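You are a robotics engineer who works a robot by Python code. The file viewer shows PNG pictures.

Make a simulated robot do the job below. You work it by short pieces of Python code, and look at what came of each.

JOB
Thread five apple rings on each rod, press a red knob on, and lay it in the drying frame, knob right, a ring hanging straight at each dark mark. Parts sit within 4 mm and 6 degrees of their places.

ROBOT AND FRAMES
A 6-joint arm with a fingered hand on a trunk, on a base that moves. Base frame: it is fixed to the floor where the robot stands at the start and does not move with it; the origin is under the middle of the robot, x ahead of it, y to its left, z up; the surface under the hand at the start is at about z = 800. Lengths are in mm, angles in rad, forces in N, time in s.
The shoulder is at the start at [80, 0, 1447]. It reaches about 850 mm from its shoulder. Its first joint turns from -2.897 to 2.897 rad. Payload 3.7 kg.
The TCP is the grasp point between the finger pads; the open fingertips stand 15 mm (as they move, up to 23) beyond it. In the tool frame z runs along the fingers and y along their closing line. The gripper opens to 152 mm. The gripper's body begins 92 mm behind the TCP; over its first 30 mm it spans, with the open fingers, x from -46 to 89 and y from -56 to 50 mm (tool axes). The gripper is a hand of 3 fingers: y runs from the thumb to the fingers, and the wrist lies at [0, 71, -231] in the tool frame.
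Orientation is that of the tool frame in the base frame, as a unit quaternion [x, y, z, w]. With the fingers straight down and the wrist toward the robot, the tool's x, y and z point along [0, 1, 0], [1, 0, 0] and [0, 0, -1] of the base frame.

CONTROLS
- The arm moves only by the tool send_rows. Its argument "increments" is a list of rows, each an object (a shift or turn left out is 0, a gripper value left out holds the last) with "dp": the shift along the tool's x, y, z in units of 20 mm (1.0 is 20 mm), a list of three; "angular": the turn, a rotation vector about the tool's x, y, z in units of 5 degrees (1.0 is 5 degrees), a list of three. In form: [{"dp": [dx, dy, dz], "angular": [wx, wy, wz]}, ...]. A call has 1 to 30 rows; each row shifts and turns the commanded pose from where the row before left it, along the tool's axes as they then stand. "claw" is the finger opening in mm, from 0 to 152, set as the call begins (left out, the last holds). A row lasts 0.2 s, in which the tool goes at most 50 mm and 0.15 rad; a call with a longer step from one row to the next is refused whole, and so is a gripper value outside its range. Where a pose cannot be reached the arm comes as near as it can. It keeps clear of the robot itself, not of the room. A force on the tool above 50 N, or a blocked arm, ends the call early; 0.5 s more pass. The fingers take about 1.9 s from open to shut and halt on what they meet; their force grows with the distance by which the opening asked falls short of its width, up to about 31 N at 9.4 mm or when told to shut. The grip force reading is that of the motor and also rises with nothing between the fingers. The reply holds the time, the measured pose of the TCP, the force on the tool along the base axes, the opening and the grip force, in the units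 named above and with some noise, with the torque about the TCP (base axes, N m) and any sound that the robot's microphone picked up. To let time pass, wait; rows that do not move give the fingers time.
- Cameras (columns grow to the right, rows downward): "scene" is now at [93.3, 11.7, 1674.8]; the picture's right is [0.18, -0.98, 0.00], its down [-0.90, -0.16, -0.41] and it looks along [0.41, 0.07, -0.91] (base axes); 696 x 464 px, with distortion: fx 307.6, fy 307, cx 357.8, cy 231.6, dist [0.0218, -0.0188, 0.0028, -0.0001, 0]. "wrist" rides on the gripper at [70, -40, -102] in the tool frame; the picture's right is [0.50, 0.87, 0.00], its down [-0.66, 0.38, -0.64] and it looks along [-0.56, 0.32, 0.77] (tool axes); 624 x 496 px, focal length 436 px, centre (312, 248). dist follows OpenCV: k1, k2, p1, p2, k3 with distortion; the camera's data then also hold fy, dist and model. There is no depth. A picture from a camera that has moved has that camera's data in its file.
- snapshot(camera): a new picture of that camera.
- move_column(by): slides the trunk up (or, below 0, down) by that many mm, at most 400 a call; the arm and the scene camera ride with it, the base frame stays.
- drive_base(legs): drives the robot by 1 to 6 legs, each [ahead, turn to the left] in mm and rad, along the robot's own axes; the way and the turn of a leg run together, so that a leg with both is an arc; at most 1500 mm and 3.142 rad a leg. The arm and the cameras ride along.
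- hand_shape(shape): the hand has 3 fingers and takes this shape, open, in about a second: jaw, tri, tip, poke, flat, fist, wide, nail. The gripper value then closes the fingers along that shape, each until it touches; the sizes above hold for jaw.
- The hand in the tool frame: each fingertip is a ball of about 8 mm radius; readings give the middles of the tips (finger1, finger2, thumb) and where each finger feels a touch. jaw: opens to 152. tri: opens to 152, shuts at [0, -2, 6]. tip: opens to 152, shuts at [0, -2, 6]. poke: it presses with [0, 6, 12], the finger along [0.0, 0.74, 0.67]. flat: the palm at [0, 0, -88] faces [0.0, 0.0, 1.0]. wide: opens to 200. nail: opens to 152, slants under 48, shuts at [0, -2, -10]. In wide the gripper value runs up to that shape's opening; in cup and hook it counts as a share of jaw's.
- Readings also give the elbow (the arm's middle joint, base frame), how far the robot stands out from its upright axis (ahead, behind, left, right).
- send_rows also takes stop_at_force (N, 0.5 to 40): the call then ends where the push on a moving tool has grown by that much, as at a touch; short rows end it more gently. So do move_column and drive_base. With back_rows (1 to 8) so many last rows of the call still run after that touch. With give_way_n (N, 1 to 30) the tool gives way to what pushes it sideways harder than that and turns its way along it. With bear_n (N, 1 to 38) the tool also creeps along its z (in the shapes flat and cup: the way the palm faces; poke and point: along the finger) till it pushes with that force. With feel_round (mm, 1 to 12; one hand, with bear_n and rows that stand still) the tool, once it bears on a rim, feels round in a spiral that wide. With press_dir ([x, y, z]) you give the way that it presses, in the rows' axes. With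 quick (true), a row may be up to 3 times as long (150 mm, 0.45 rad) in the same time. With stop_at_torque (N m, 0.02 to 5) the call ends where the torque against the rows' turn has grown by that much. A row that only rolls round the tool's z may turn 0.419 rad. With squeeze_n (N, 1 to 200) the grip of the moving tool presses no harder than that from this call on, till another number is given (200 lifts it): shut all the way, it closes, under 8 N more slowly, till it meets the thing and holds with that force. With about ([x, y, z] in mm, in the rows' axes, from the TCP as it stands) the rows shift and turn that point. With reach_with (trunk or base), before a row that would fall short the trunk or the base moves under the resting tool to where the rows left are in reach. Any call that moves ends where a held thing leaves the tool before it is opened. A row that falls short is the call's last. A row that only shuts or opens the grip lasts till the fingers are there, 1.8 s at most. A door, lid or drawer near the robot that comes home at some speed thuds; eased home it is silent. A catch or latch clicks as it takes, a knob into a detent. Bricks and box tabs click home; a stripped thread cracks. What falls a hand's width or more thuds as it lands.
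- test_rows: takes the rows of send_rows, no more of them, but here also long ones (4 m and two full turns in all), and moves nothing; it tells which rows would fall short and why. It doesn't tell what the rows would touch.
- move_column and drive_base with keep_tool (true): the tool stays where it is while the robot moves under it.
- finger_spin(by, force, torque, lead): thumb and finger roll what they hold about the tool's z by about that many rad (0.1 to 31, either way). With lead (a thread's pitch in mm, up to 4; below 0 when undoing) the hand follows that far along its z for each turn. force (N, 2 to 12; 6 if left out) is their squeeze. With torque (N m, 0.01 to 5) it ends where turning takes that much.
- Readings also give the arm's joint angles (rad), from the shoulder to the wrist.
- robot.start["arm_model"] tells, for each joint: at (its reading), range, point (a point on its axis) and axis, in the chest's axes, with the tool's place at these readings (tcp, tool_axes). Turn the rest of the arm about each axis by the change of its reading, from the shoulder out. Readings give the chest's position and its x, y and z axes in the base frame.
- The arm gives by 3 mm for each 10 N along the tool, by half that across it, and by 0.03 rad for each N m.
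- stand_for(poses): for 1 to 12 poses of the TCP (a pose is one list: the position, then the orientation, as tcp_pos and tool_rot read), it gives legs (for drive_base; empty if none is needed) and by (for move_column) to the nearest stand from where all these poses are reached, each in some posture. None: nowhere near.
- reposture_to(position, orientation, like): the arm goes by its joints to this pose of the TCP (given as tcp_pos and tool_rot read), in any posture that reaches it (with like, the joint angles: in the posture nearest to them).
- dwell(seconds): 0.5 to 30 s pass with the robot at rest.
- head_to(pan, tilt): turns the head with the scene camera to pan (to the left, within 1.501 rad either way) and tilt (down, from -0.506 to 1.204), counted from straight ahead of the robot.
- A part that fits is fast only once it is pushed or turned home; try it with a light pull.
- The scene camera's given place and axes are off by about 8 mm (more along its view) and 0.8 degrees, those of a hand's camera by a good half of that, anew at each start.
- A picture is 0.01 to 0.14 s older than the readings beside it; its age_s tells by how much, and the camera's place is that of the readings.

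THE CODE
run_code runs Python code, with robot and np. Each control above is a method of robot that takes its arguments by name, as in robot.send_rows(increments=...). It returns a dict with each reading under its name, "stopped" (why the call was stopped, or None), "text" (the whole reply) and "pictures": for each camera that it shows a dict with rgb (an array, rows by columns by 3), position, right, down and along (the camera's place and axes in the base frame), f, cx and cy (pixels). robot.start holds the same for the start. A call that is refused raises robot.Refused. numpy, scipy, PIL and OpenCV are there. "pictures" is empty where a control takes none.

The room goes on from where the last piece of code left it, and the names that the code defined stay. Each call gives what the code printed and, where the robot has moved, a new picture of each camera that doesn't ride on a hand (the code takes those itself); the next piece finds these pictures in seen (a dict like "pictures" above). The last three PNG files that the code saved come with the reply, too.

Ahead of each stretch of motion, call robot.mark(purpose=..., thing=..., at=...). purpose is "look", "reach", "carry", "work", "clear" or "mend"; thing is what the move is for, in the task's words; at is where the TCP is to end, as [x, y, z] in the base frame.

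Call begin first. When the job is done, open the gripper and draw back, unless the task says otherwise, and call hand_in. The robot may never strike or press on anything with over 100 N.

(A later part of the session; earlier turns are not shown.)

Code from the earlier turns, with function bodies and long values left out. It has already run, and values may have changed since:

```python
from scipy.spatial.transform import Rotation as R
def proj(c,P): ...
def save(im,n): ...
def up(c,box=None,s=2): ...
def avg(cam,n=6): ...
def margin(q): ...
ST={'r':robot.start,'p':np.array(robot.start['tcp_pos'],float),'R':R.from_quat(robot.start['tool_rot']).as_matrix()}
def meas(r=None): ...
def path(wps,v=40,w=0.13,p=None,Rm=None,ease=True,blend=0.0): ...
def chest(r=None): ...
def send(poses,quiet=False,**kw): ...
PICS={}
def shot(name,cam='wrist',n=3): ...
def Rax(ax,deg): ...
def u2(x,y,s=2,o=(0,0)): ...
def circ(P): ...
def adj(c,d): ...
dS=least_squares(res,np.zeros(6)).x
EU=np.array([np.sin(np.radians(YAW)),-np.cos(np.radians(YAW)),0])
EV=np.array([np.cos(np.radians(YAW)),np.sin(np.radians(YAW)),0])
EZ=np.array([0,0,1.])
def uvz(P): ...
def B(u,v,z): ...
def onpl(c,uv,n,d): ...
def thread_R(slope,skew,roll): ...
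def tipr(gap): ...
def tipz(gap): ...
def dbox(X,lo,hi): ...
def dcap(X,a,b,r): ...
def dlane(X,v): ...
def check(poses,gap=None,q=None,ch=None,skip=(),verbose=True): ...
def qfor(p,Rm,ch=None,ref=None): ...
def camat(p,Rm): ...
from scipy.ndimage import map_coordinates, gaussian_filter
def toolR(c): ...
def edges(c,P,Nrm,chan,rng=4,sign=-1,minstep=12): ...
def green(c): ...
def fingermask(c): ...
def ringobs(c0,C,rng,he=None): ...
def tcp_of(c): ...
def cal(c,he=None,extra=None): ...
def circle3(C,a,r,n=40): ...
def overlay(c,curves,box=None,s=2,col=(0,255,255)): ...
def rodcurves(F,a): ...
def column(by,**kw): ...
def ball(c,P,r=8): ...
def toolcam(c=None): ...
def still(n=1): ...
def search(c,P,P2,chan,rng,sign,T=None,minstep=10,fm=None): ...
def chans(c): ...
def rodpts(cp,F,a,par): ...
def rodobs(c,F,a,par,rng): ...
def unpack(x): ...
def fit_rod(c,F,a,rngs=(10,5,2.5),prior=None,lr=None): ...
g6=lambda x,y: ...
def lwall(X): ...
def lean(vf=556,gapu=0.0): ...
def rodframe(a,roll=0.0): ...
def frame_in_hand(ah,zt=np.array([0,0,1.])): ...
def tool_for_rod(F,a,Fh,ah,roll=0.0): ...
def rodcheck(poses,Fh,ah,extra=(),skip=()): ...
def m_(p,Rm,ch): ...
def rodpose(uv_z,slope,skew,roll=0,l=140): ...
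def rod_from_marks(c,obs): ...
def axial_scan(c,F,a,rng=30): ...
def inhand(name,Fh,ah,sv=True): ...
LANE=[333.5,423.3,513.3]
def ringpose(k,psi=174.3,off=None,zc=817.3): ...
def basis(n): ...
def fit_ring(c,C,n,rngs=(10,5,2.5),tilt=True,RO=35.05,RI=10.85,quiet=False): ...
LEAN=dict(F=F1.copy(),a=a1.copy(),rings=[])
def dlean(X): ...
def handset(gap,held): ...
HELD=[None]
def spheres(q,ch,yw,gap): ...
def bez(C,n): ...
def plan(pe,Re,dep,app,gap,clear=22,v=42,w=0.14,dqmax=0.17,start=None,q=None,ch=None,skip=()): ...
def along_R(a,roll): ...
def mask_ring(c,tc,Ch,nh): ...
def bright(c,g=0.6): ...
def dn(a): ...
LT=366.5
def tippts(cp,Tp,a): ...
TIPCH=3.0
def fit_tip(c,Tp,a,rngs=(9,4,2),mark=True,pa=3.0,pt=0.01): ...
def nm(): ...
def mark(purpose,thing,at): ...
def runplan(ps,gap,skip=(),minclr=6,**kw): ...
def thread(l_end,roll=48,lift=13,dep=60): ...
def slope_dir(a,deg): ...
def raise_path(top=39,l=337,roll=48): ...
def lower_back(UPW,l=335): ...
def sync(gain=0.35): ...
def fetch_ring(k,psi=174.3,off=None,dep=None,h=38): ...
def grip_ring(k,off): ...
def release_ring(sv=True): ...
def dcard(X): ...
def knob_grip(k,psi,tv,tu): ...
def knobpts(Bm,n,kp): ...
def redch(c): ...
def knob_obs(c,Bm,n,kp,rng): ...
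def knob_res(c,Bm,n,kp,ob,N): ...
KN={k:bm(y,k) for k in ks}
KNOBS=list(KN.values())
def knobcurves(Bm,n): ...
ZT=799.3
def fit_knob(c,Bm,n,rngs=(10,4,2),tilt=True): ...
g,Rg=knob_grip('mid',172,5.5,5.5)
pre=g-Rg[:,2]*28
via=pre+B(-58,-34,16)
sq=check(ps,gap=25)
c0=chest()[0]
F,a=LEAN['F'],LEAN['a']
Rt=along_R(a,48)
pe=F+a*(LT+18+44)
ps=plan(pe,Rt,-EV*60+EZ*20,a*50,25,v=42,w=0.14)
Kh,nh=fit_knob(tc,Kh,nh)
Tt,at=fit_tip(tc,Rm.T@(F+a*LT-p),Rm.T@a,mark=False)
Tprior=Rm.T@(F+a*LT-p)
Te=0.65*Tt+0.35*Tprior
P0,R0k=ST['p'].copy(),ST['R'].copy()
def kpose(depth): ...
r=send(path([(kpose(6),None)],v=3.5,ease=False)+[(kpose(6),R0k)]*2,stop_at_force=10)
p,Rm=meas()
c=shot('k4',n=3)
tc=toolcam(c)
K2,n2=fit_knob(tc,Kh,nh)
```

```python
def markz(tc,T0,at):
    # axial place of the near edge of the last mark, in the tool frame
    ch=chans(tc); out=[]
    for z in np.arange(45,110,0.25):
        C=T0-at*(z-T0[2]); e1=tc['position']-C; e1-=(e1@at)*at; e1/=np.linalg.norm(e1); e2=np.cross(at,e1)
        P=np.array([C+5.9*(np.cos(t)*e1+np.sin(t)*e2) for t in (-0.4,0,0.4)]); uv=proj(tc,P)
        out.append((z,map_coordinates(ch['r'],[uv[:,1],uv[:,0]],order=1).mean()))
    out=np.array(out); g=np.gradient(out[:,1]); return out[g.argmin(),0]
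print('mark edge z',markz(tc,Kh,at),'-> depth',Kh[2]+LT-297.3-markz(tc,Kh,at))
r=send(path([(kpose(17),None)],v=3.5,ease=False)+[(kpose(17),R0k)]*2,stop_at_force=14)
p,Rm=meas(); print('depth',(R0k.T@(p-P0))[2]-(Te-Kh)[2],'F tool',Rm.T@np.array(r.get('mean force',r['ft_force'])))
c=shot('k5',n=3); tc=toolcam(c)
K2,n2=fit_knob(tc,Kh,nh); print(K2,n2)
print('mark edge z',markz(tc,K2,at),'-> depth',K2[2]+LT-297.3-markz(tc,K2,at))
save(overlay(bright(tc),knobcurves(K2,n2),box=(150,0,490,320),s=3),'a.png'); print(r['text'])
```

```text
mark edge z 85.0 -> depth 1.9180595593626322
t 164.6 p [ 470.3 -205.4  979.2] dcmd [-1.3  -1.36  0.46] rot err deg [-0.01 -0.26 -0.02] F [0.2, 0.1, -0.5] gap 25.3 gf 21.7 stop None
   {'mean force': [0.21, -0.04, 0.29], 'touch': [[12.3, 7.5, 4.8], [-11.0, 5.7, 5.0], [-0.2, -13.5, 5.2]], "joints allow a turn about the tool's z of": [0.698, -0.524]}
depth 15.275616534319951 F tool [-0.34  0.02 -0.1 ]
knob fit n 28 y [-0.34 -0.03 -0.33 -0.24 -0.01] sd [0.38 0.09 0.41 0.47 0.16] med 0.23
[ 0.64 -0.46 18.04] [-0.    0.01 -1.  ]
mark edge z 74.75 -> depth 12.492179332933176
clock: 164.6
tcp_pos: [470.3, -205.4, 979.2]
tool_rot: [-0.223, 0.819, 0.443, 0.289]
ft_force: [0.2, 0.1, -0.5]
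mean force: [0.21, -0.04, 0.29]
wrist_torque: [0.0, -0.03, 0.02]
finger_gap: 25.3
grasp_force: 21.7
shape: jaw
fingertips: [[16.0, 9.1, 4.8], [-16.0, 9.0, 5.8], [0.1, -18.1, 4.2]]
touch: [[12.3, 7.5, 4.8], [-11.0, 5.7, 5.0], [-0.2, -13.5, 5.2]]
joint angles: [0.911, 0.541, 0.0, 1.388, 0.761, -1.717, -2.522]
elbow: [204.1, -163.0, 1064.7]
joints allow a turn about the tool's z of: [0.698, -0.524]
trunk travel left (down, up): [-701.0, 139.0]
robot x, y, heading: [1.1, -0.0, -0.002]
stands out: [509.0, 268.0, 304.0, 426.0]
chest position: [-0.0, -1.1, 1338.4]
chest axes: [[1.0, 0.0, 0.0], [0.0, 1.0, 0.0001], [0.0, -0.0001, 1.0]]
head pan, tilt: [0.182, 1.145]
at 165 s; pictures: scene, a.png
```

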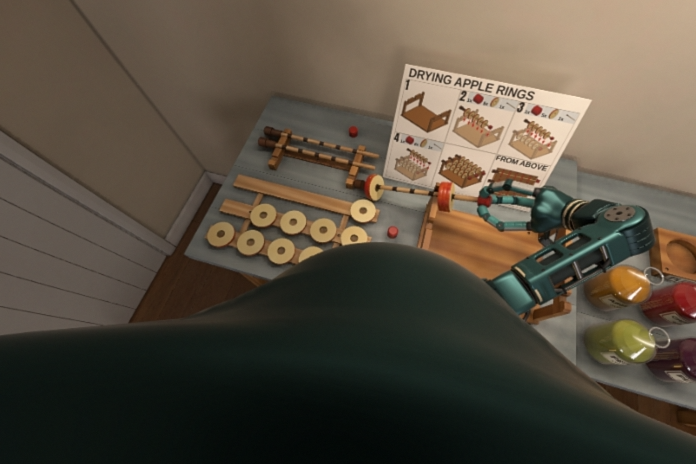

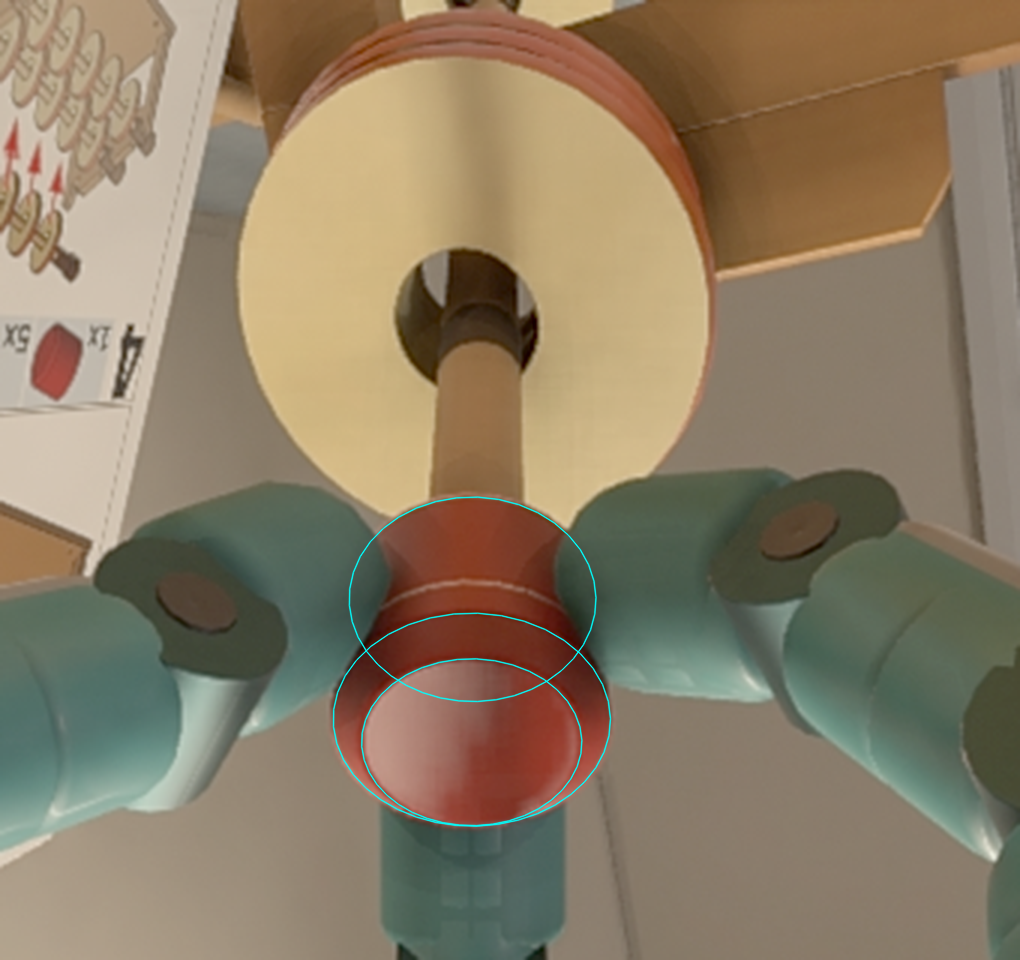

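```python
r=send(path([(kpose(23),None)],v=2.0,ease=False)+[(kpose(23),R0k)]*3,stop_at_force=16)
p,Rm=meas(); print('depth',(R0k.T@(p-P0))[2]-(Te-Kh)[2],'F tool',Rm.T@np.array(r.get('mean force',r['ft_force'])))
c=shot('k6',n=3); tc=toolcam(c)
K2,n2=fit_knob(tc,Kh,nh); print(K2,n2)
print('mark edge z',markz(tc,K2,at),'-> depth',K2[2]+LT-297.3-markz(tc,K2,at))
save(overlay(bright(tc),knobcurves(K2,n2),box=(150,0,490,320),s=3),'a.png'); print(r['text'])
```

```text
t 166.3 p [ 472.2 -200.1  976.4] dcmd [-1.01 -1.19  0.33] rot err deg [-0.04 -0.16  0.03] F [-0.2, -1.2, 1.3] gap 26.0 gf 21.8 stop None
   {'mean force': [-0.28, -1.23, 1.85], 'touch': [[12.1, 6.9, 4.8], [-11.2, 6.3, 5.5], [0.2, -13.8, 3.5]], "joints allow a turn about the tool's z of": [0.698, -0.524], 'heard': 'snap'}
depth 21.560643550416835 F tool [-0.9   0.65 -1.94]
knob fit n 30 y [-0.2  -0.14  0.12  0.    0.1 ] sd [0.55 0.11 0.59 0.53 0.15] med 0.42
[ 0.62 -0.22 17.59] [ 0.01 -0.   -1.  ]
mark edge z 71.0 -> depth 15.793681716003846
clock: 166.3
tcp_pos: [472.2, -200.1, 976.4]
tool_rot: [-0.223, 0.819, 0.443, 0.288]
ft_force: [-0.2, -1.2, 1.3]
mean force: [-0.28, -1.23, 1.85]
wrist_torque: [0.0, 0.03, 0.03]
finger_gap: 26.0
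grasp_force: 21.8
shape: jaw
fingertips: [[16.0, 9.1, 4.8], [-16.0, 9.0, 5.8], [0.1, -18.1, 4.2]]
touch: [[12.1, 6.9, 4.8], [-11.2, 6.3, 5.5], [0.2, -13.8, 3.5]]
joint angles: [0.901, 0.532, 0.0, 1.391, 0.759, -1.709, -2.519]
elbow: [207.7, -158.1, 1062.2]
joints allow a turn about the tool's z of: [0.698, -0.524]
trunk travel left (down, up): [-701.0, 139.0]
robot x, y, heading: [1.1, -0.0, -0.002]
stands out: [511.0, 268.0, 304.0, 422.0]
chest position: [-0.6, 0.6, 1338.9]
chest axes: [[1.0, -0.0001, 0.0003], [0.0001, 1.0, 0.0003], [-0.0003, -0.0003, 1.0]]
head pan, tilt: [0.182, 1.145]
heard: snap
at 166 s; pictures: scene, a.png
```

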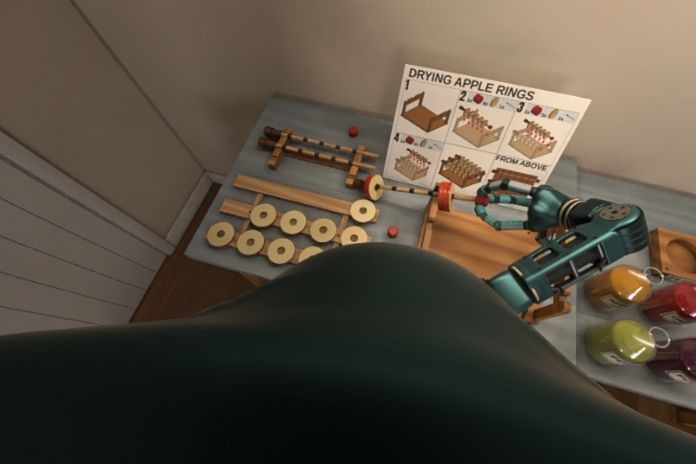

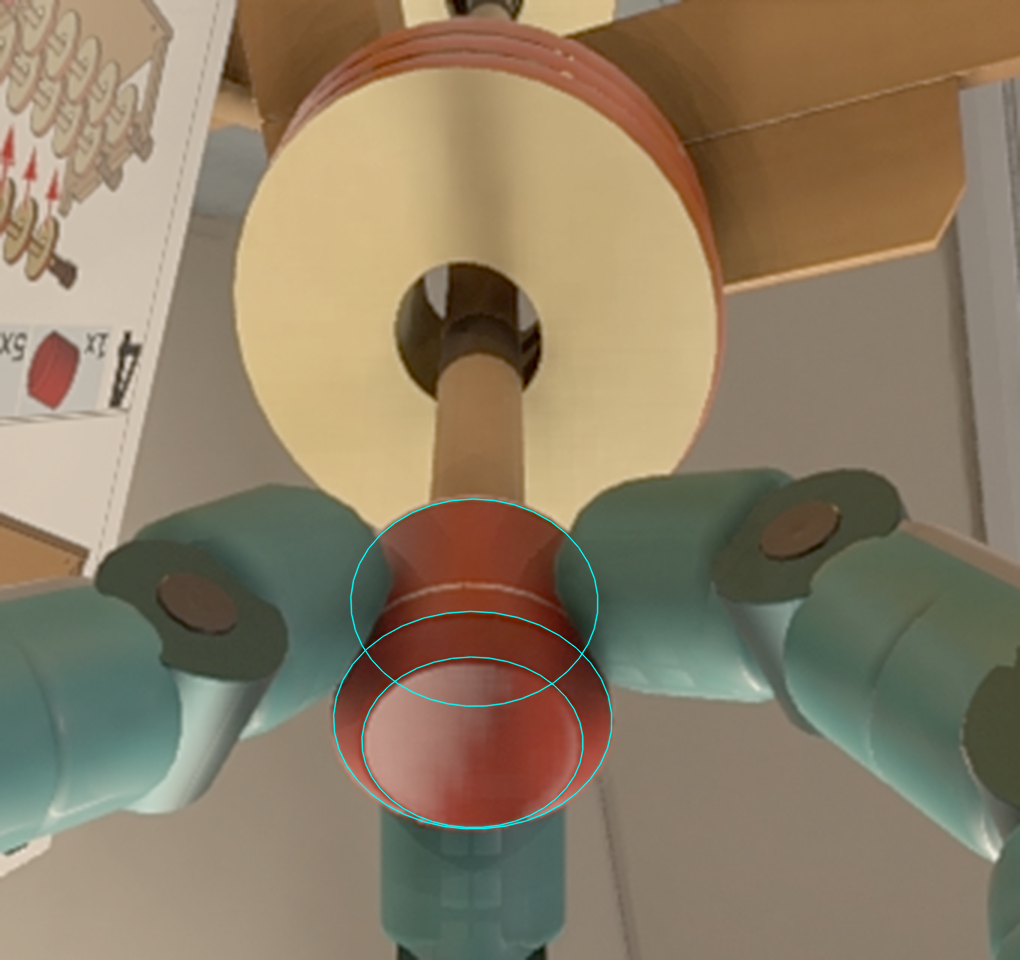

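```python
p,Rm=meas()
Kface=p+Rm@K2; print('knob face',uvz(Kface))
F,a=LEAN['F'],LEAN['a']
print('l of face by old F',(Kface-F)@a, 'lateral',uvz(Kface-F-a*((Kface-F)@a)))
LEAN['knob']=8
def hand_rod(k,l):
    # k: number of 60 deg turns from thumb-far grip
    M=Rax('z',-60*k); ah=M@np.array([1.,0,0]); lone=np.array([0,-1.,0]) if k==0 else (np.array([0.866,0.5,0]) if k==1 else (np.array([-0.866,0.5,0]) if k==2 else np.array([0,-1.,0])))
    return lone*4.8+[0,0,6.6]-ah*l,ah
for k in (0,1,2,3):
    Fh,ah=hand_rod(k,190)
    for nme,(FF,aa) in dict(lean=(F,a),level=(B(-190,556,919),slope_dir(a,0)),high=(B(-190,556,985),slope_dir(a,0)),over=(B(19,333.5,985),EU),front=(B(19,333.5,921),EU),mid=(B(19,423,921),EU),back=(B(19,513,921),EU)).items():
        pp,RR=tool_for_rod(FF,aa,Fh,ah,0); q=qfor(pp,RR)
        print(k,nme,None if q is None else (np.round(q,2),round(margin(q),2)),round(np.degrees(np.arctan2(RR[1,1],RR[0,1]))))
```

```text
knob face [136.99 492.75 968.09]
l of face by old F 346.1163278117548 lateral [-0.2   0.23  0.49]
0 lean (array([-0.18,  0.36,  0.  ,  1.64, -0.64, -1.49, -2.95]), np.float64(0.05)) 162
0 level (array([ 0.07,  0.3 ,  0.  ,  1.93, -0.15, -1.55, -2.95]), np.float64(0.05)) 162
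0 high (array([ 0.07,  0.42,  0.  ,  2.04, -0.16, -1.77, -2.99]), np.float64(0.02)) 162
0 over (array([ 0.98,  0.24,  0.  ,  2.36,  0.59, -2.03,  2.68]), np.float64(-0.02)) 174
0 front (array([ 0.98,  0.1 ,  0.  ,  2.24,  0.54, -1.81,  2.53]), np.float64(0.2)) 174
0 mid (array([ 0.78,  0.26,  0.  ,  2.  ,  0.42, -1.68,  2.63]), np.float64(0.33)) 174
0 back (array([ 0.64,  0.45,  0.  ,  1.69,  0.34, -1.52,  2.69]), np.float64(0.31)) 174
1 lean (array([-0.24,  0.55,  0.  ,  1.22, -1.14, -1.82, -1.93]), np.float64(0.19)) 105
1 level (array([-0.05,  0.46,  0.  ,  1.66, -0.73, -1.89, -2.06]), np.float64(0.12)) 102
1 high (array([-0.05,  0.56,  0.  ,  1.77, -0.79, -2.04, -2.21]), np.float64(-0.03)) 102
1 over (array([ 0.71,  0.22,  0.  ,  2.39, -0.3 , -1.95, -2.91]), np.float64(0.06)) 114
1 front (array([ 0.71,  0.08,  0.  ,  2.26, -0.28, -1.69, -2.83]), np.float64(0.17)) 114
1 mid (array([ 0.56,  0.27,  0.  ,  1.98, -0.36, -1.64, -2.7 ]), np.float64(0.3)) 114
1 back (array([ 0.47,  0.49,  0.  ,  1.63, -0.42, -1.54, -2.57]), np.float64(0.43)) 114
2 lean (array([-0.18,  0.77,  0.  ,  0.8 , -0.93, -2.31, -0.86]), np.float64(-0.3)) 40
2 level (array([-0.01,  0.63,  0.  ,  1.36, -0.7 , -2.41, -1.17]), np.float64(-0.4)) 42
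2 high (array([-0.01,  0.7 ,  0.  ,  1.47, -0.88, -2.55, -1.39]), np.float64(-0.54)) 42
2 over (array([ 0.6 ,  0.34,  0.  ,  2.19, -0.98, -2.26, -2.3 ]), np.float64(-0.25)) 54
2 front (array([ 0.6 ,  0.21,  0.  ,  2.08, -0.85, -2.11, -2.07]), np.float64(-0.11)) 54
2 mid (array([ 0.49,  0.41,  0.  ,  1.75, -0.83, -2.09, -1.9 ]), np.float64(-0.08)) 54
2 back (array([ 0.42,  0.65,  0.  ,  1.32, -0.76, -2.  , -1.69]), np.float64(0.01)) 54
3 lean (array([-0.05,  0.86,  0.  ,  0.72, -0.14, -2.39,  0.46]), np.float64(-0.38)) -18
3 level (array([ 0.14,  0.72,  0.  ,  1.17,  0.21, -2.57,  0.31]), np.float64(-0.57)) -18
3 high (array([ 0.14,  0.79,  0.  ,  1.3 ,  0.3 , -2.76,  0.41]), np.float64(-0.76)) -18
3 over (array([ 0.68,  0.49,  0.  ,  1.9 , -1.22, -2.76, -1.66]), np.float64(-0.75)) -6
3 front (array([ 0.68,  0.39,  0.  ,  1.8 , -0.84, -2.65, -1.24]), np.float64(-0.64)) -6
3 mid (array([ 0.57,  0.6 ,  0.  ,  1.42, -0.59, -2.58, -0.89]), np.float64(-0.57)) -6
3 back (array([ 0.5 ,  0.9 ,  0.  ,  0.81, -0.36, -2.34, -0.57]), np.float64(-0.33)) -6
at 166 s; pictures: none, as the robot has not moved
```

```python
Fh,ah=hand_rod(1,190)
for roll in (-12,-8,0,8,12):
    out=[]
    for nme,(FF,aa) in dict(lean=(F,a),level=(B(-185,556,930),slope_dir(a,0)),high=(B(-120,490,980),slope_dir(a,0)),over=(B(19,333.5,975),EU),front=(B(19,333.5,921),EU)).items():
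        pp,RR=tool_for_rod(FF,aa,Fh,ah,roll); q=qfor(pp,RR); out.append((nme,round(float(margin(q)),2)))
    print(roll,out)
gR,RR=tool_for_rod(F,a,Fh,ah,0)
mark('clear','red knob',ST['p']+a*30)
send(still(2),claw=38,quiet=True); HELD[0]=None
pre_=path([(ST['p']+a*14,None)],v=14,ease=False)
mark('reach','rod',gR)
ps=pre_+plan(gR-RR[:,2]*40,RR,a*40+EZ*10,-RR[:,2]*50,38,start=pre_[-1],clear=18)
r=runplan(ps,38,minclr=-8); sync()
c=shot('g1',n=3); tc=toolcam(c); p,Rm=meas()
Ft,at=fit_rod(tc,Rm.T@(F-p),Rm.T@a); print('rod',uvz(p+Rm@Ft),uvz(Rm@at),'old',uvz(F),uvz(a))
save(overlay(bright(tc),rodcurves(Ft,at)),'a.png')
```

```text
-12 [('lean', 0.14), ('level', 0.03), ('high', -0.13), ('over', 0.01), ('front', 0.11)]
-8 [('lean', 0.15), ('level', 0.05), ('high', -0.11), ('over', 0.03), ('front', 0.13)]
0 [('lean', 0.19), ('level', 0.1), ('high', -0.04), ('over', 0.1), ('front', 0.17)]
8 [('lean', 0.25), ('level', 0.17), ('high', 0.04), ('over', 0.12), ('front', 0.2)]
12 [('lean', 0.29), ('level', 0.21), ('high', 0.09), ('over', 0.08), ('front', 0.21)]
n 16 ikerr 0.06 margin 0.11 dq 0.16 qend [-0.27  0.6   0.    1.28 -1.18 -1.88 -2.01] {'lwall': (31, 'f2', 13), 'rwall': (38, 'cam', 1), 'lean': (2, 'f0', 0)}
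t 171.3 p [532.5 -34.3 941.3] dcmd [ 2.56 -0.43  0.87] rot err deg [ 0.09 -0.31  0.04] F [-0.3, 0.9, -0.3] gap 38.4 gf 0.1 stop None
   {"joints allow a turn about the tool's z of": [0.175, -1.047]}
rod fit n 54 y [-2.2   0.89 -0.92  1.1   2.36] sd [0.1  0.12 0.24 0.28 0.46] med 0.2
rod [-167.25  556.62  810.97] [ 0.87 -0.18  0.45] old [-166.51  557.22  814.69] [ 0.88 -0.19  0.44]
at 171 s; pictures: scene, a.png
```

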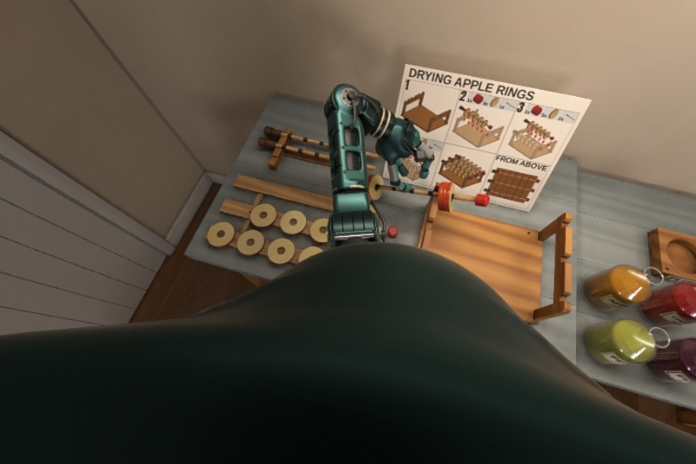

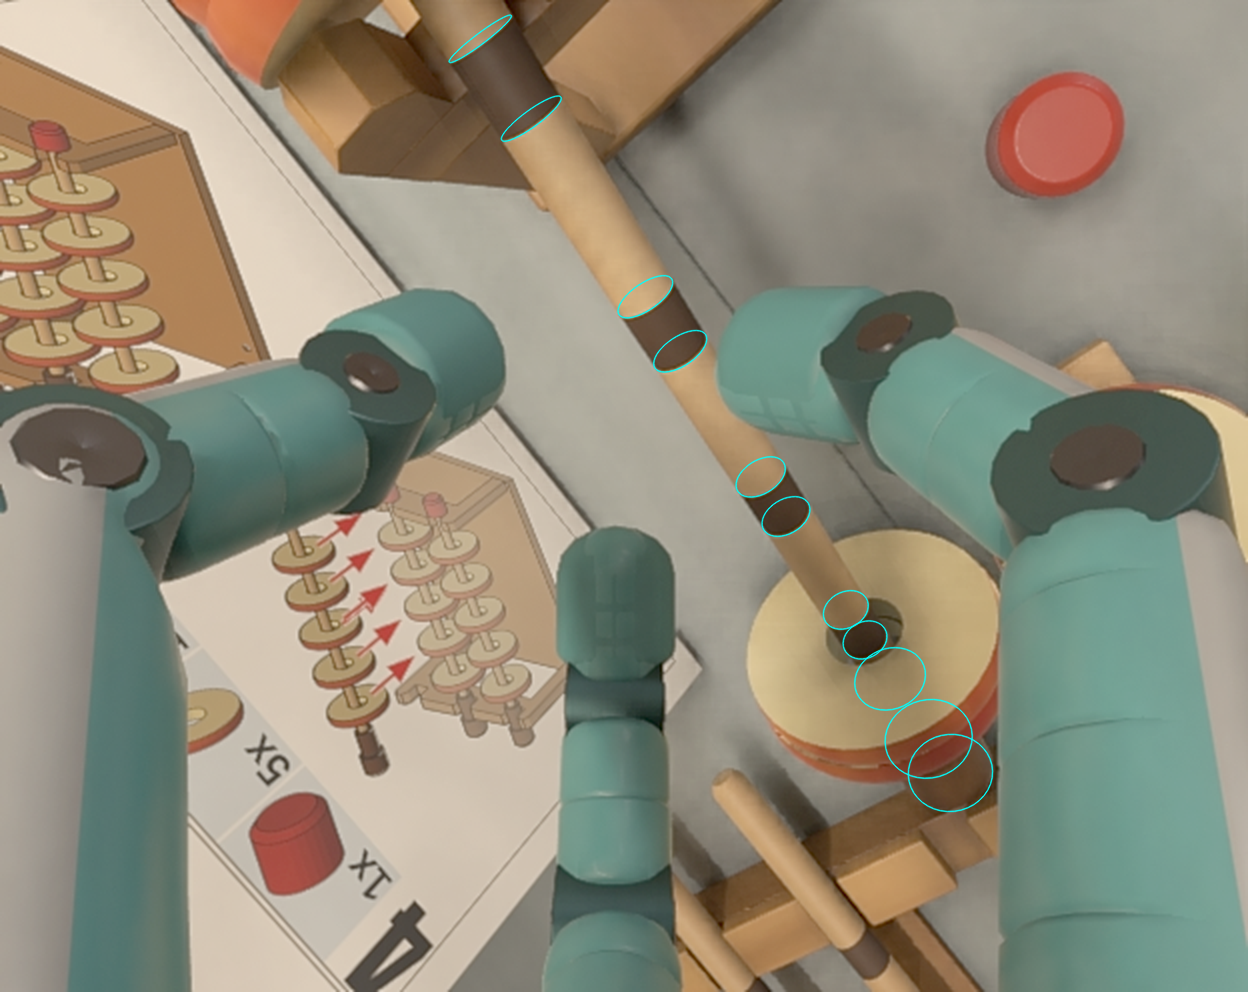

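```python
S1=avg('scene',12); print(S1['position'],S1['along'],dS)
Sc=adj(S1,dS)
def wallcurves(u0,u1,hw,zn,zt=931,v0=302,v1=545):
    out=[]
    for u in (u0,u1):
        pts=[(v0,ZT+8),(v0,zt)]
        for L in LANE: pts+=[(L-hw,zt),(L-hw,zn),(L+hw,zn),(L+hw,zt)]
        pts+=[(v1,zt),(v1,ZT+8)]
        out.append(np.array([B(u,v,z) for v,z in pts]))
    return out
box=(400,170,600,340)
save(up(bright(Sc,0.7),box,6),'b.png')
save(overlay(bright(Sc,0.7),wallcurves(50,64,11,912.5)+wallcurves(347,361,7,916.5),box,6),'a.png')
print([k for k in PICS])
```

```text
[  93.3   11.1 1566.6] [ 0.41  0.07 -0.91] [-4.31 -3.35  1.47  0.    0.01  0.  ]
['W0', 'S0', 'W1', 'S1', 'W2', 'W3', 'S2', 'W4', 'W5', 'W6', 'W7', 'S3', 'W8', 'W9', 'W10', 'W11', 'W12', 'W13', 'S4', 'W14', 'S5', 'W15', 'W16', 'W17', 'W18', 'W19', 'W20', 'W21', 'W22', 'W23', 'W24', 'W25', 'W26', 'W27', 'W28', 'W29', 'W30', 'W31', 'W32', 'W33', 'W34', 'W35', 'W36', 'W37', 'W38', 'W39', 'k0', 'k1', 'k2', 'k3', 'k4', 'k5', 'k6', 'g1']
at 171 s; pictures: b.png, a.png
```

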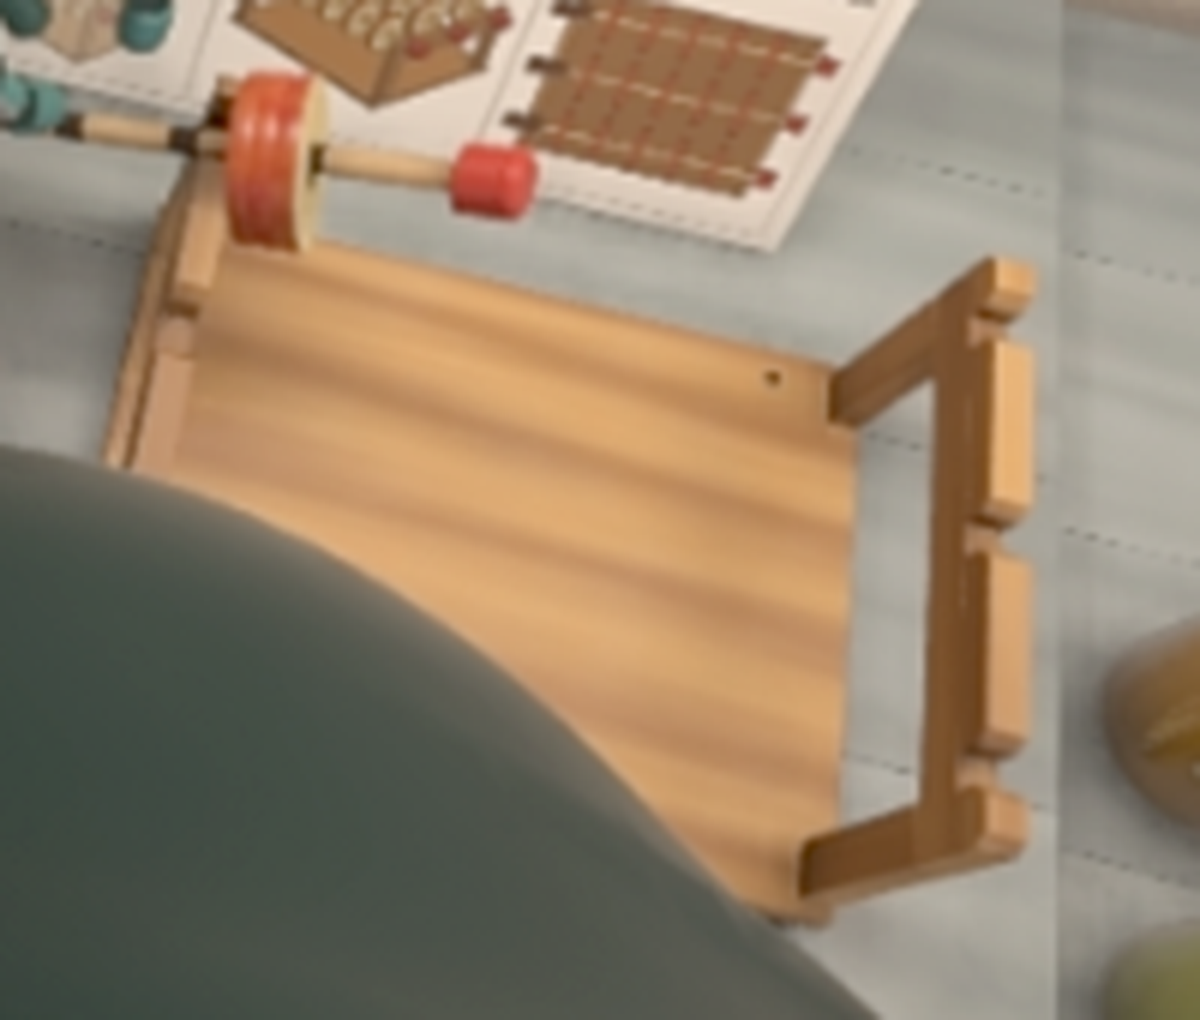

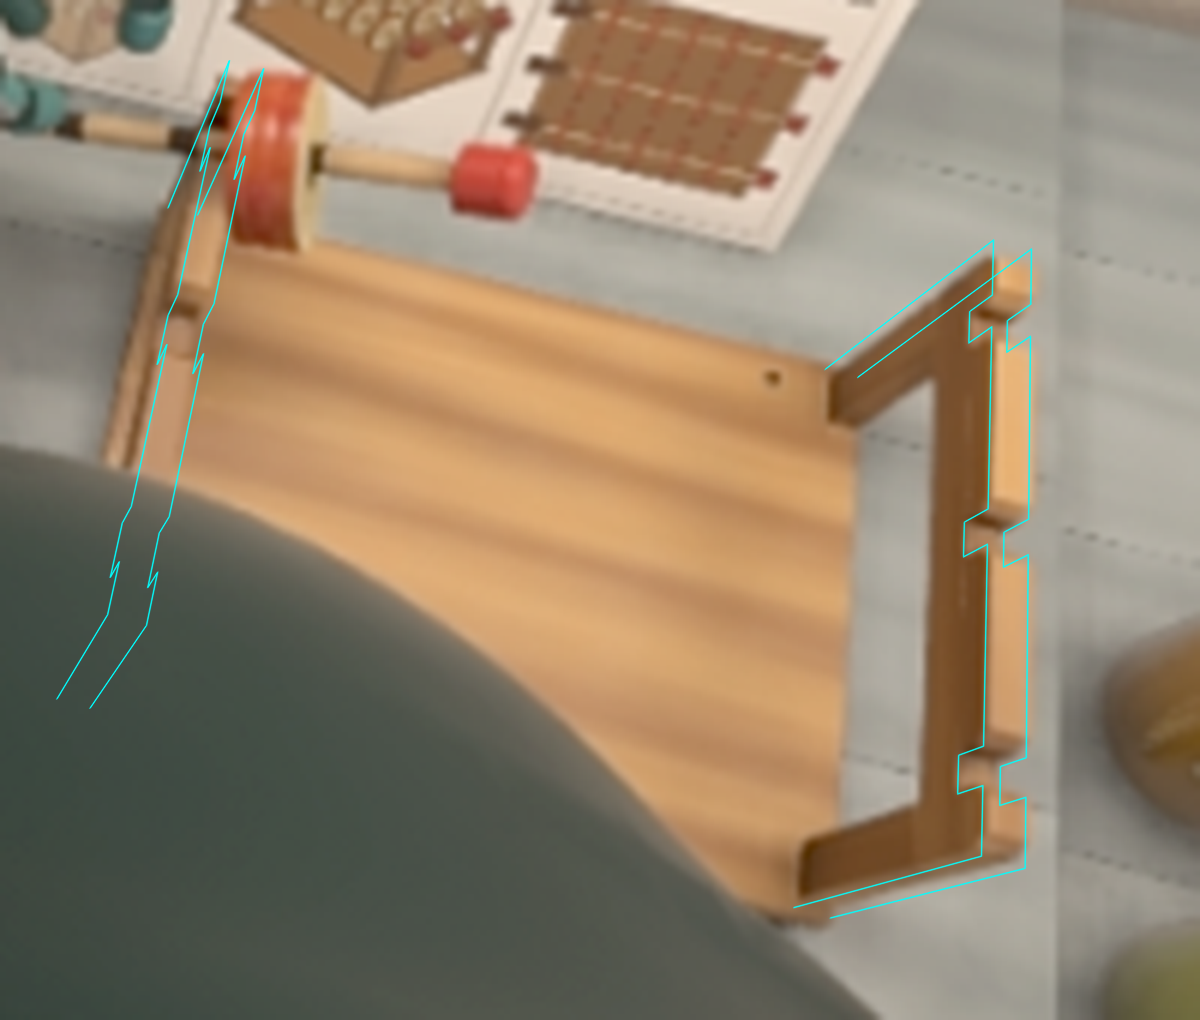

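```python
d=(Ft+at*190)-(Fh+ah*190); print(d,at,ah)
# small turn to line the hand up with the rod
w_=np.cross(ah,at); Rn=ST['R']@R.from_rotvec(w_).as_matrix()
pn=ST['p']+ST['R']@(Ft+at*190)-Rn@(Fh+ah*190)
ps=path([(pn-Rn[:,2]*14,Rn),(pn,Rn)],v=14); check(ps,gap=38)
send(ps,quiet=True)
Fh2,ah2=inhand('g2',Fh,ah,sv=False); print('rod point',Fh2+ah2*190,'want',Fh+ah*190)
e=(Fh2+ah2*190)-(Fh+ah*190); e-=ah*(e@ah); print(e)
save(overlay(bright(toolcam(PICS['g2'])),rodcurves(Fh2,ah2)),'a.png')
```

```text
[ 0.77  2.85 41.98] [ 0.49 -0.87 -0.01] [ 0.5  -0.87  0.  ]
n 5 ikerr 0.05 margin 0.13 dq 0.02 qend [-0.24  0.55  0.    1.21 -1.15 -1.81 -1.92] {'lwall': (13, 'f2', 4), 'lean': (3, 'f1', 4)}
rod fit n 55 y [-0.61  1.66  0.79 -0.55  0.43] sd [0.08 0.09 0.14 0.23 0.28] med 0.22
in tool 185.4 [0.   6.02 6.15] [ 50.2  -86.49  -0.27] [[22.5, 13.5, 5.8], [-24.4, 13.8, 6.5], [0.1, -28.4, 5.9]]
rod point [2.31 2.04 6.13] want [4.16 2.4  6.6 ]
[-1.54 -0.89 -0.47]
at 173 s; pictures: scene, a.png
```

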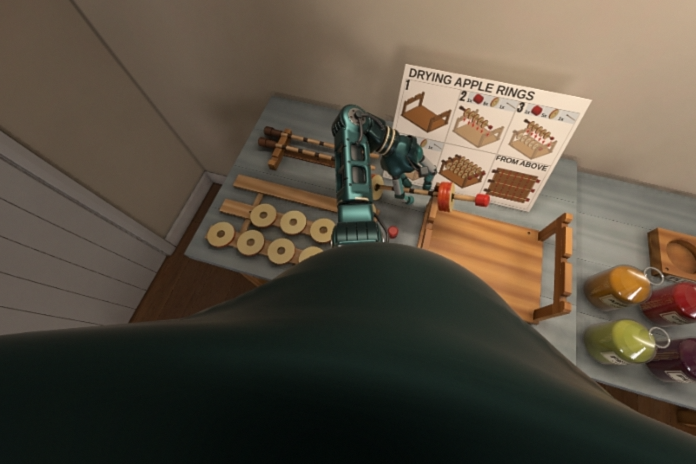

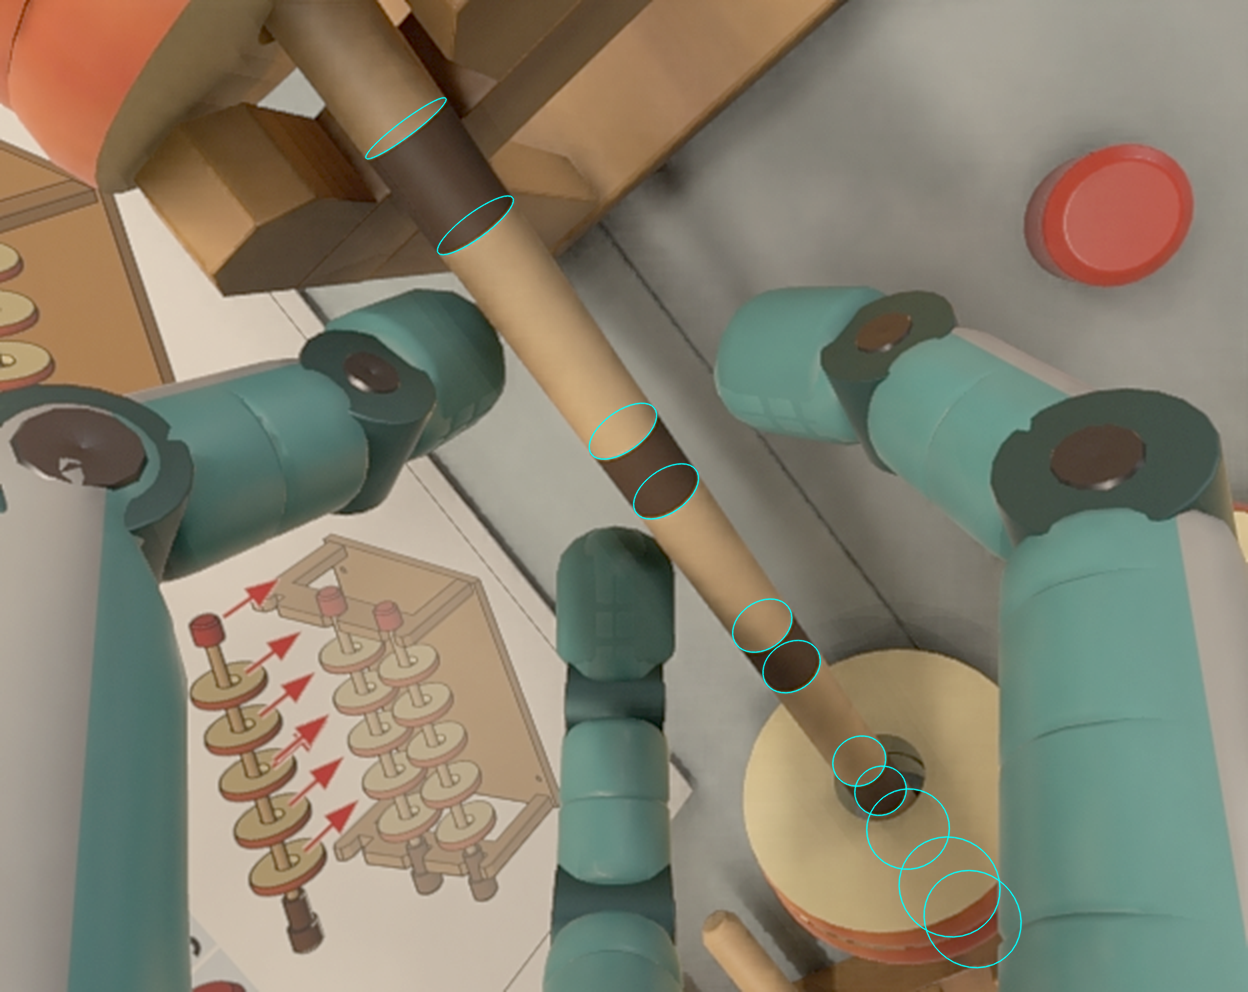

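```python
tg=ST['p']+ST['R']@e
r=send([(tg,ST['R'])]*6,claw=14,squeeze_n=12)
Fh3,ah3=inhand('g3',Fh,ah); print('rod point',Fh3+ah3*190); print(r['text'])
```

```text
t 174.3 p [524.  -51.5 902.2] dcmd [-1.63 -2.03 -0.28] rot err deg [ 0.14 -0.18 -0.01] F [-0.4, -0.4, 0.7] gap 17.2 gf 6.8 stop None
   {'mean force': [0.05, -0.55, -0.12], 'touch': [[9.5, 5.3, 6.0], [-6.7, 9.7, 3.6], [5.4, -10.1, 5.5]], "joints allow a turn about the tool's z of": [0.349, -1.047]}
rod fit n 54 y [-0.64 -0.7  -0.28 -1.65  0.13] sd [0.08 0.09 0.15 0.23 0.29] med 0.25
in tool 181.2 [ 0.   10.94  6.76] [ 50.69 -86.2   -0.22] [[14.9, 8.5, 6.2], [-11.0, 6.1, 4.1], [-0.3, -13.3, 5.0]]
rod point [4.48 3.33 6.74]
clock: 174.3
tcp_pos: [524.0, -51.5, 902.2]
tool_rot: [-0.108, 0.967, -0.212, -0.093]
ft_force: [-0.4, -0.4, 0.7]
mean force: [0.05, -0.55, -0.12]
wrist_torque: [-0.01, 0.0, -0.01]
finger_gap: 17.2
grasp_force: 6.8
shape: jaw
fingertips: [[14.9, 8.5, 6.2], [-11.0, 6.1, 4.1], [-0.3, -13.3, 5.0]]
touch: [[9.5, 5.3, 6.0], [-6.7, 9.7, 3.6], [5.4, -10.1, 5.5]]
joint angles: [-0.237, 0.545, 0.0, 1.22, -1.152, -1.812, -1.925]
elbow: [280.1, 49.3, 1063.3]
joints allow a turn about the tool's z of: [0.349, -1.047]
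trunk travel left (down, up): [-701.0, 139.0]
robot x, y, heading: [1.1, -0.0, -0.002]
stands out: [592.0, 268.0, 304.0, 304.0]
chest position: [0.8, 0.7, 1338.9]
chest axes: [[1.0, 0.0, -0.0002], [0.0, 1.0, 0.0002], [0.0002, -0.0002, 1.0]]
head pan, tilt: [0.182, 1.145]
at 174 s; pictures: scene, a.png
```

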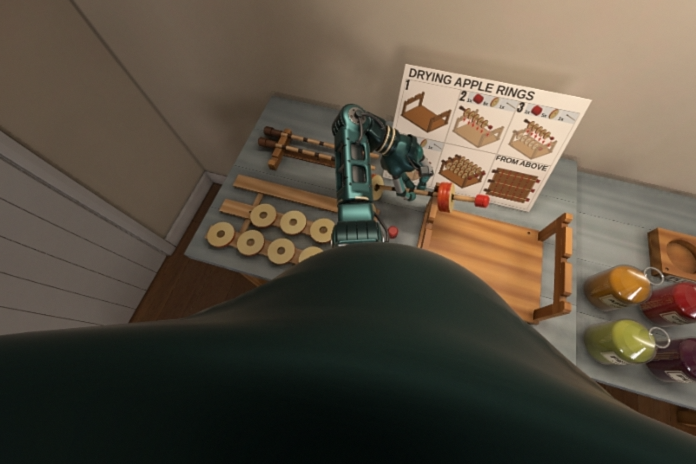

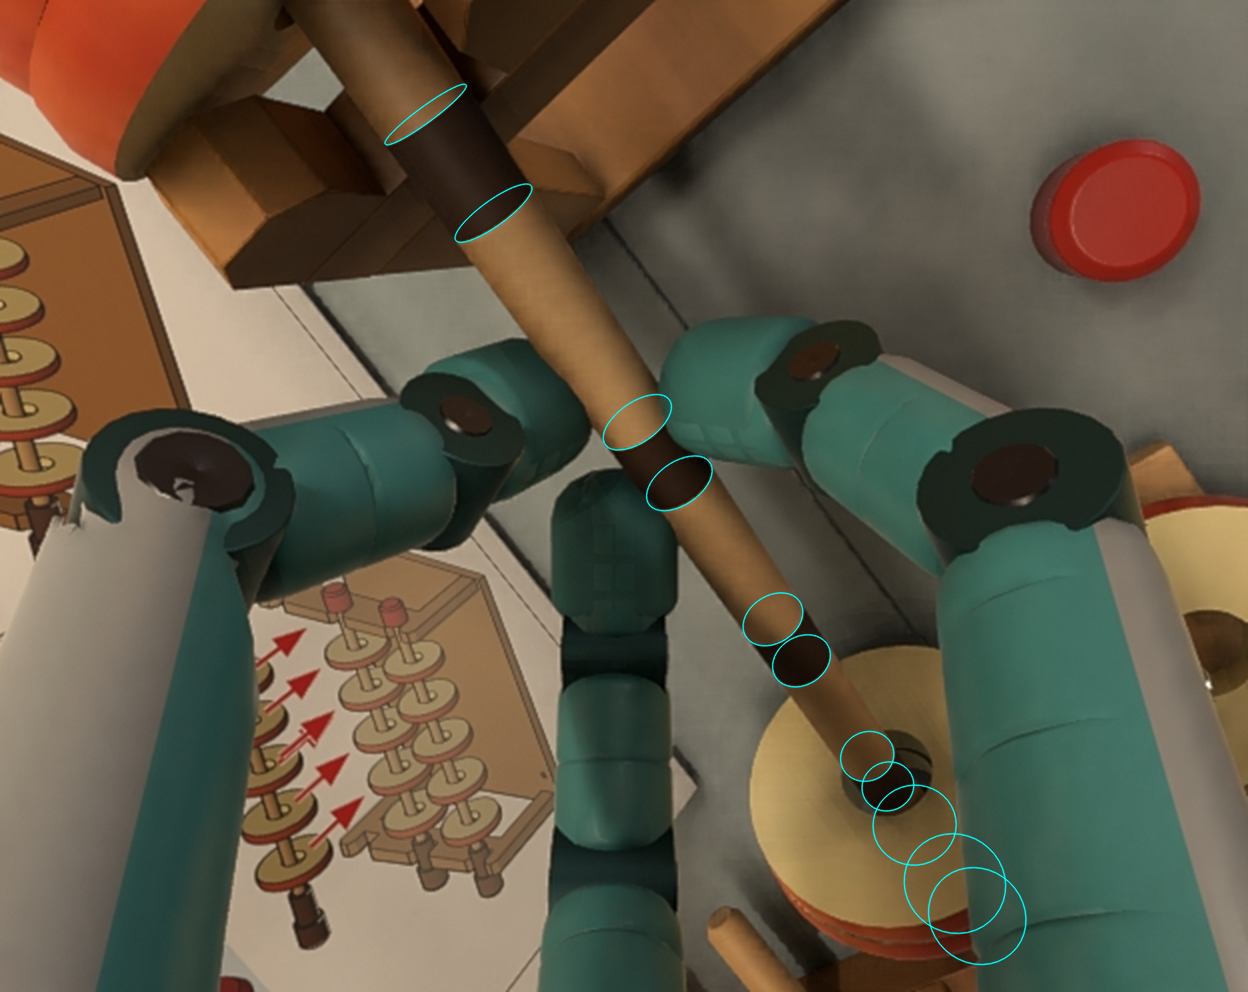

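```python
r=send(still(4),claw=10,squeeze_n=13)
Fh3,ah3=inhand('g4',Fh3,ah3); print('rod point',Fh3+ah3*190); print(r['fingertips'],r['wrist_torque'])
```

```text
t 175.6 p [524.  -51.5 902.2] dcmd [-1.63 -2.03 -0.28] rot err deg [ 0.14 -0.18 -0.01] F [-0.1, -0.8, -0.6] gap 16.4 gf 9.3 stop None
   {'mean force': [0.03, -0.68, -0.06], 'touch': [[10.2, 6.5, 6.1], [-6.2, 11.0, 3.7], [5.0, -10.0, 5.2]], "joints allow a turn about the tool's z of": [0.349, -1.047]}
rod fit n 52 y [-0.04  0.07 -0.04  0.05 -0.04] sd [0.08 0.09 0.15 0.23 0.29] med 0.29
in tool 181.3 [ 0.   10.83  6.81] [ 50.67 -86.21  -0.19] [[15.3, 8.5, 5.6], [-11.0, 6.1, 4.1], [-0.3, -13.3, 5.0]]
rod point [4.41 3.33 6.79]
[[15.3, 8.5, 5.6], [-11.0, 6.1, 4.1], [-0.3, -13.3, 5.0]] [-0.01, -0.04, -0.01]
at 176 s; pictures: scene, a.png
```

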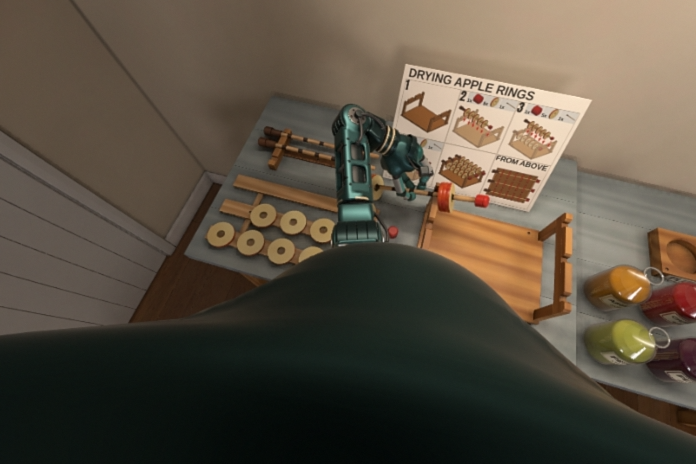

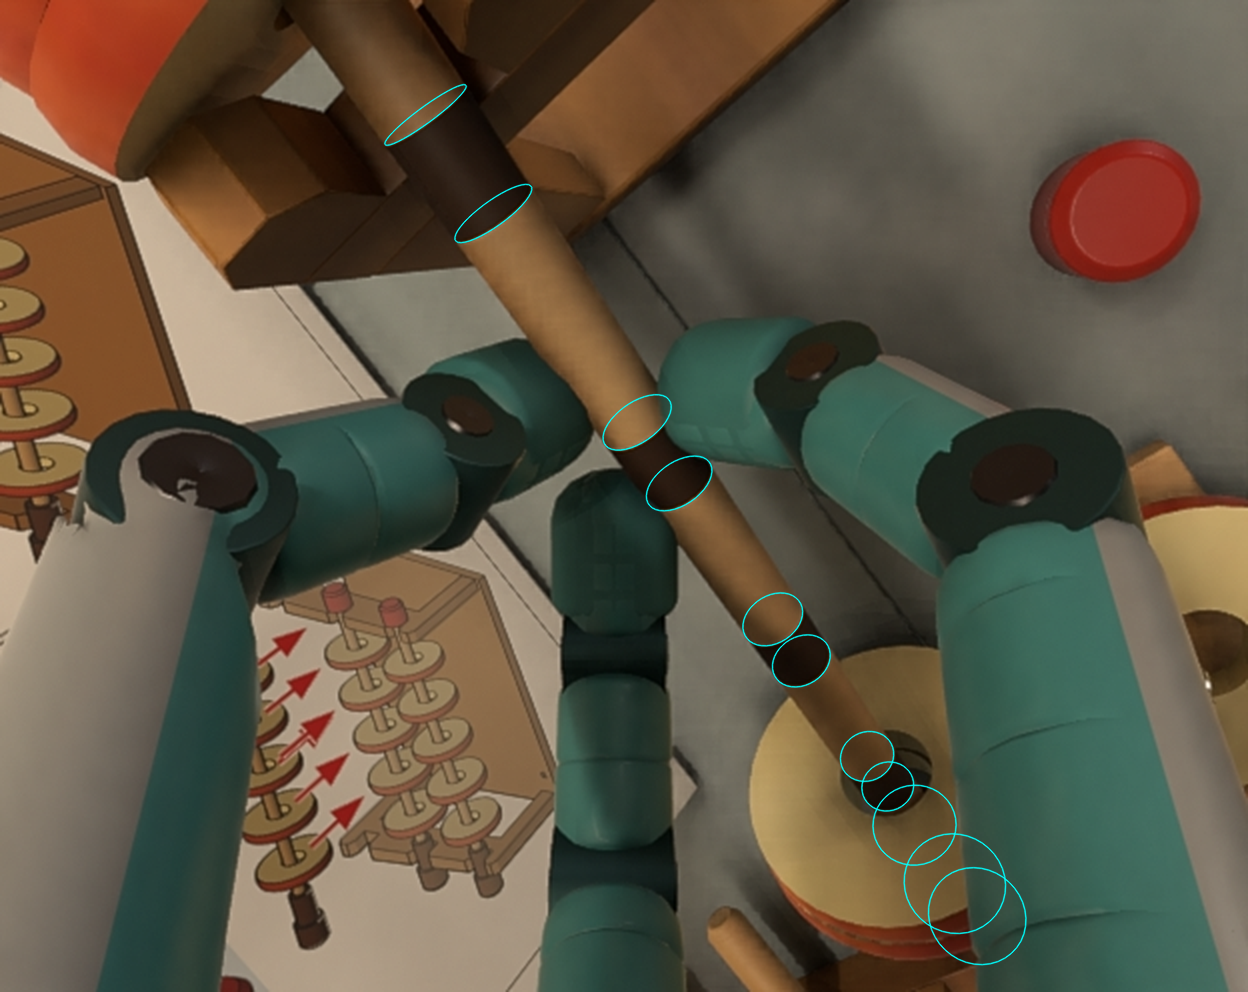

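```python
Fh,ah=Fh3,ah3
Fw=ST['p']+ST['R']@Fh; aw=ST['R']@ah     # rod as the commanded pose has it
s0=np.degrees(np.arcsin(aw[2])); hz=slope_dir(aw,0)
M0=rodframe(aw,0).T@ST['R']@frame_in_hand(ah); roll0=np.degrees(np.arctan2(M0[2,1],M0[1,1])); print('slope',s0,'roll0',roll0,uvz(Fw))
piv=Fw+aw*((50-Fw@EU)/(aw@EU)); print('pivot',uvz(piv),(piv-Fw)@aw)
def lev(s,h,lp,roll):
    b=slope_dir(aw,s); return tool_for_rod(piv+EZ*h-b*lp,b,Fh,ah,roll)
lp0=(piv-Fw)@aw
LW=[lev(s0-2.5,3,lp0-7,roll0+0.5),lev(18,6,lp0-17,roll0+3),lev(9,15,lp0-22,roll0+6),lev(0,30,lp0-26,roll0+9)]
for w in LW: print(uvz(w[0]+w[1]@Fh))
ps=path(LW,v=10,w=0.04); check(ps,gap=16,skip=('lean',)); rodcheck(ps,Fh,ah,skip=('lean',))
mark('carry','rod with rings',B(209,333.5,928))
r=send(path(LW[:1],v=3,w=0.012)+[LW[0]]*4)
Fh4,ah4=inhand('g5',Fh,ah); print('rod point',Fh4+ah4*190); print(r['wrist_torque'])
```

```text
slope 27.061615308371646 roll0 0.04925485113824947 [-167.19  557.15  809.7 ]
pivot [ 50.   511.11 923.12] 249.30636377971004
[-165.59  556.81  825.4 ]
[-166.13  556.93  857.33]
[-169.63  557.67  902.56]
[-168.45  557.42  953.12]
n 14 ikerr 0.0 margin 0.15 dq 0.08 qend [-0.02  0.4   0.    1.88 -0.77 -1.85 -2.11] {'lwall': (9, 'f2', 4)}
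rod clearance {'table': (5.9, 4, 0), 'rack': (34.8, 52, 0), 'stand': (-6.0, 4, 0), 'lwall': (-0.1, 262, 0)}
t 177.5 p [523.  -55.4 910.6] dcmd [-0.91 -0.71 -0.27] rot err deg [-0.25  0.27 -0.24] F [-0.2, -0.7, -2.3] gap 16.7 gf 13.0 stop None
   {'mean force': [0.11, -0.13, -1.45], 'touch': [[11.1, 6.1, 6.0], [-2.2, 7.1, 6.1], [5.0, -7.6, 4.0]], "joints allow a turn about the tool's z of": [0.349, -1.047]}
rod fit n 45 y [-0.07 -0.88 -0.66 -3.66 17.02] sd [0.1  0.11 0.18 0.26 0.37] med 0.3
in tool 179.7 [ 0.   12.75  8.19] [ 50.63 -85.78  -8.86] [[15.2, 9.5, 5.6], [-6.3, 3.8, 2.1], [0.5, -10.2, 3.1]]
rod point [5.23 3.89 7.27]
[0.0, 0.01, 0.01]
at 178 s; pictures: scene, a.png
```

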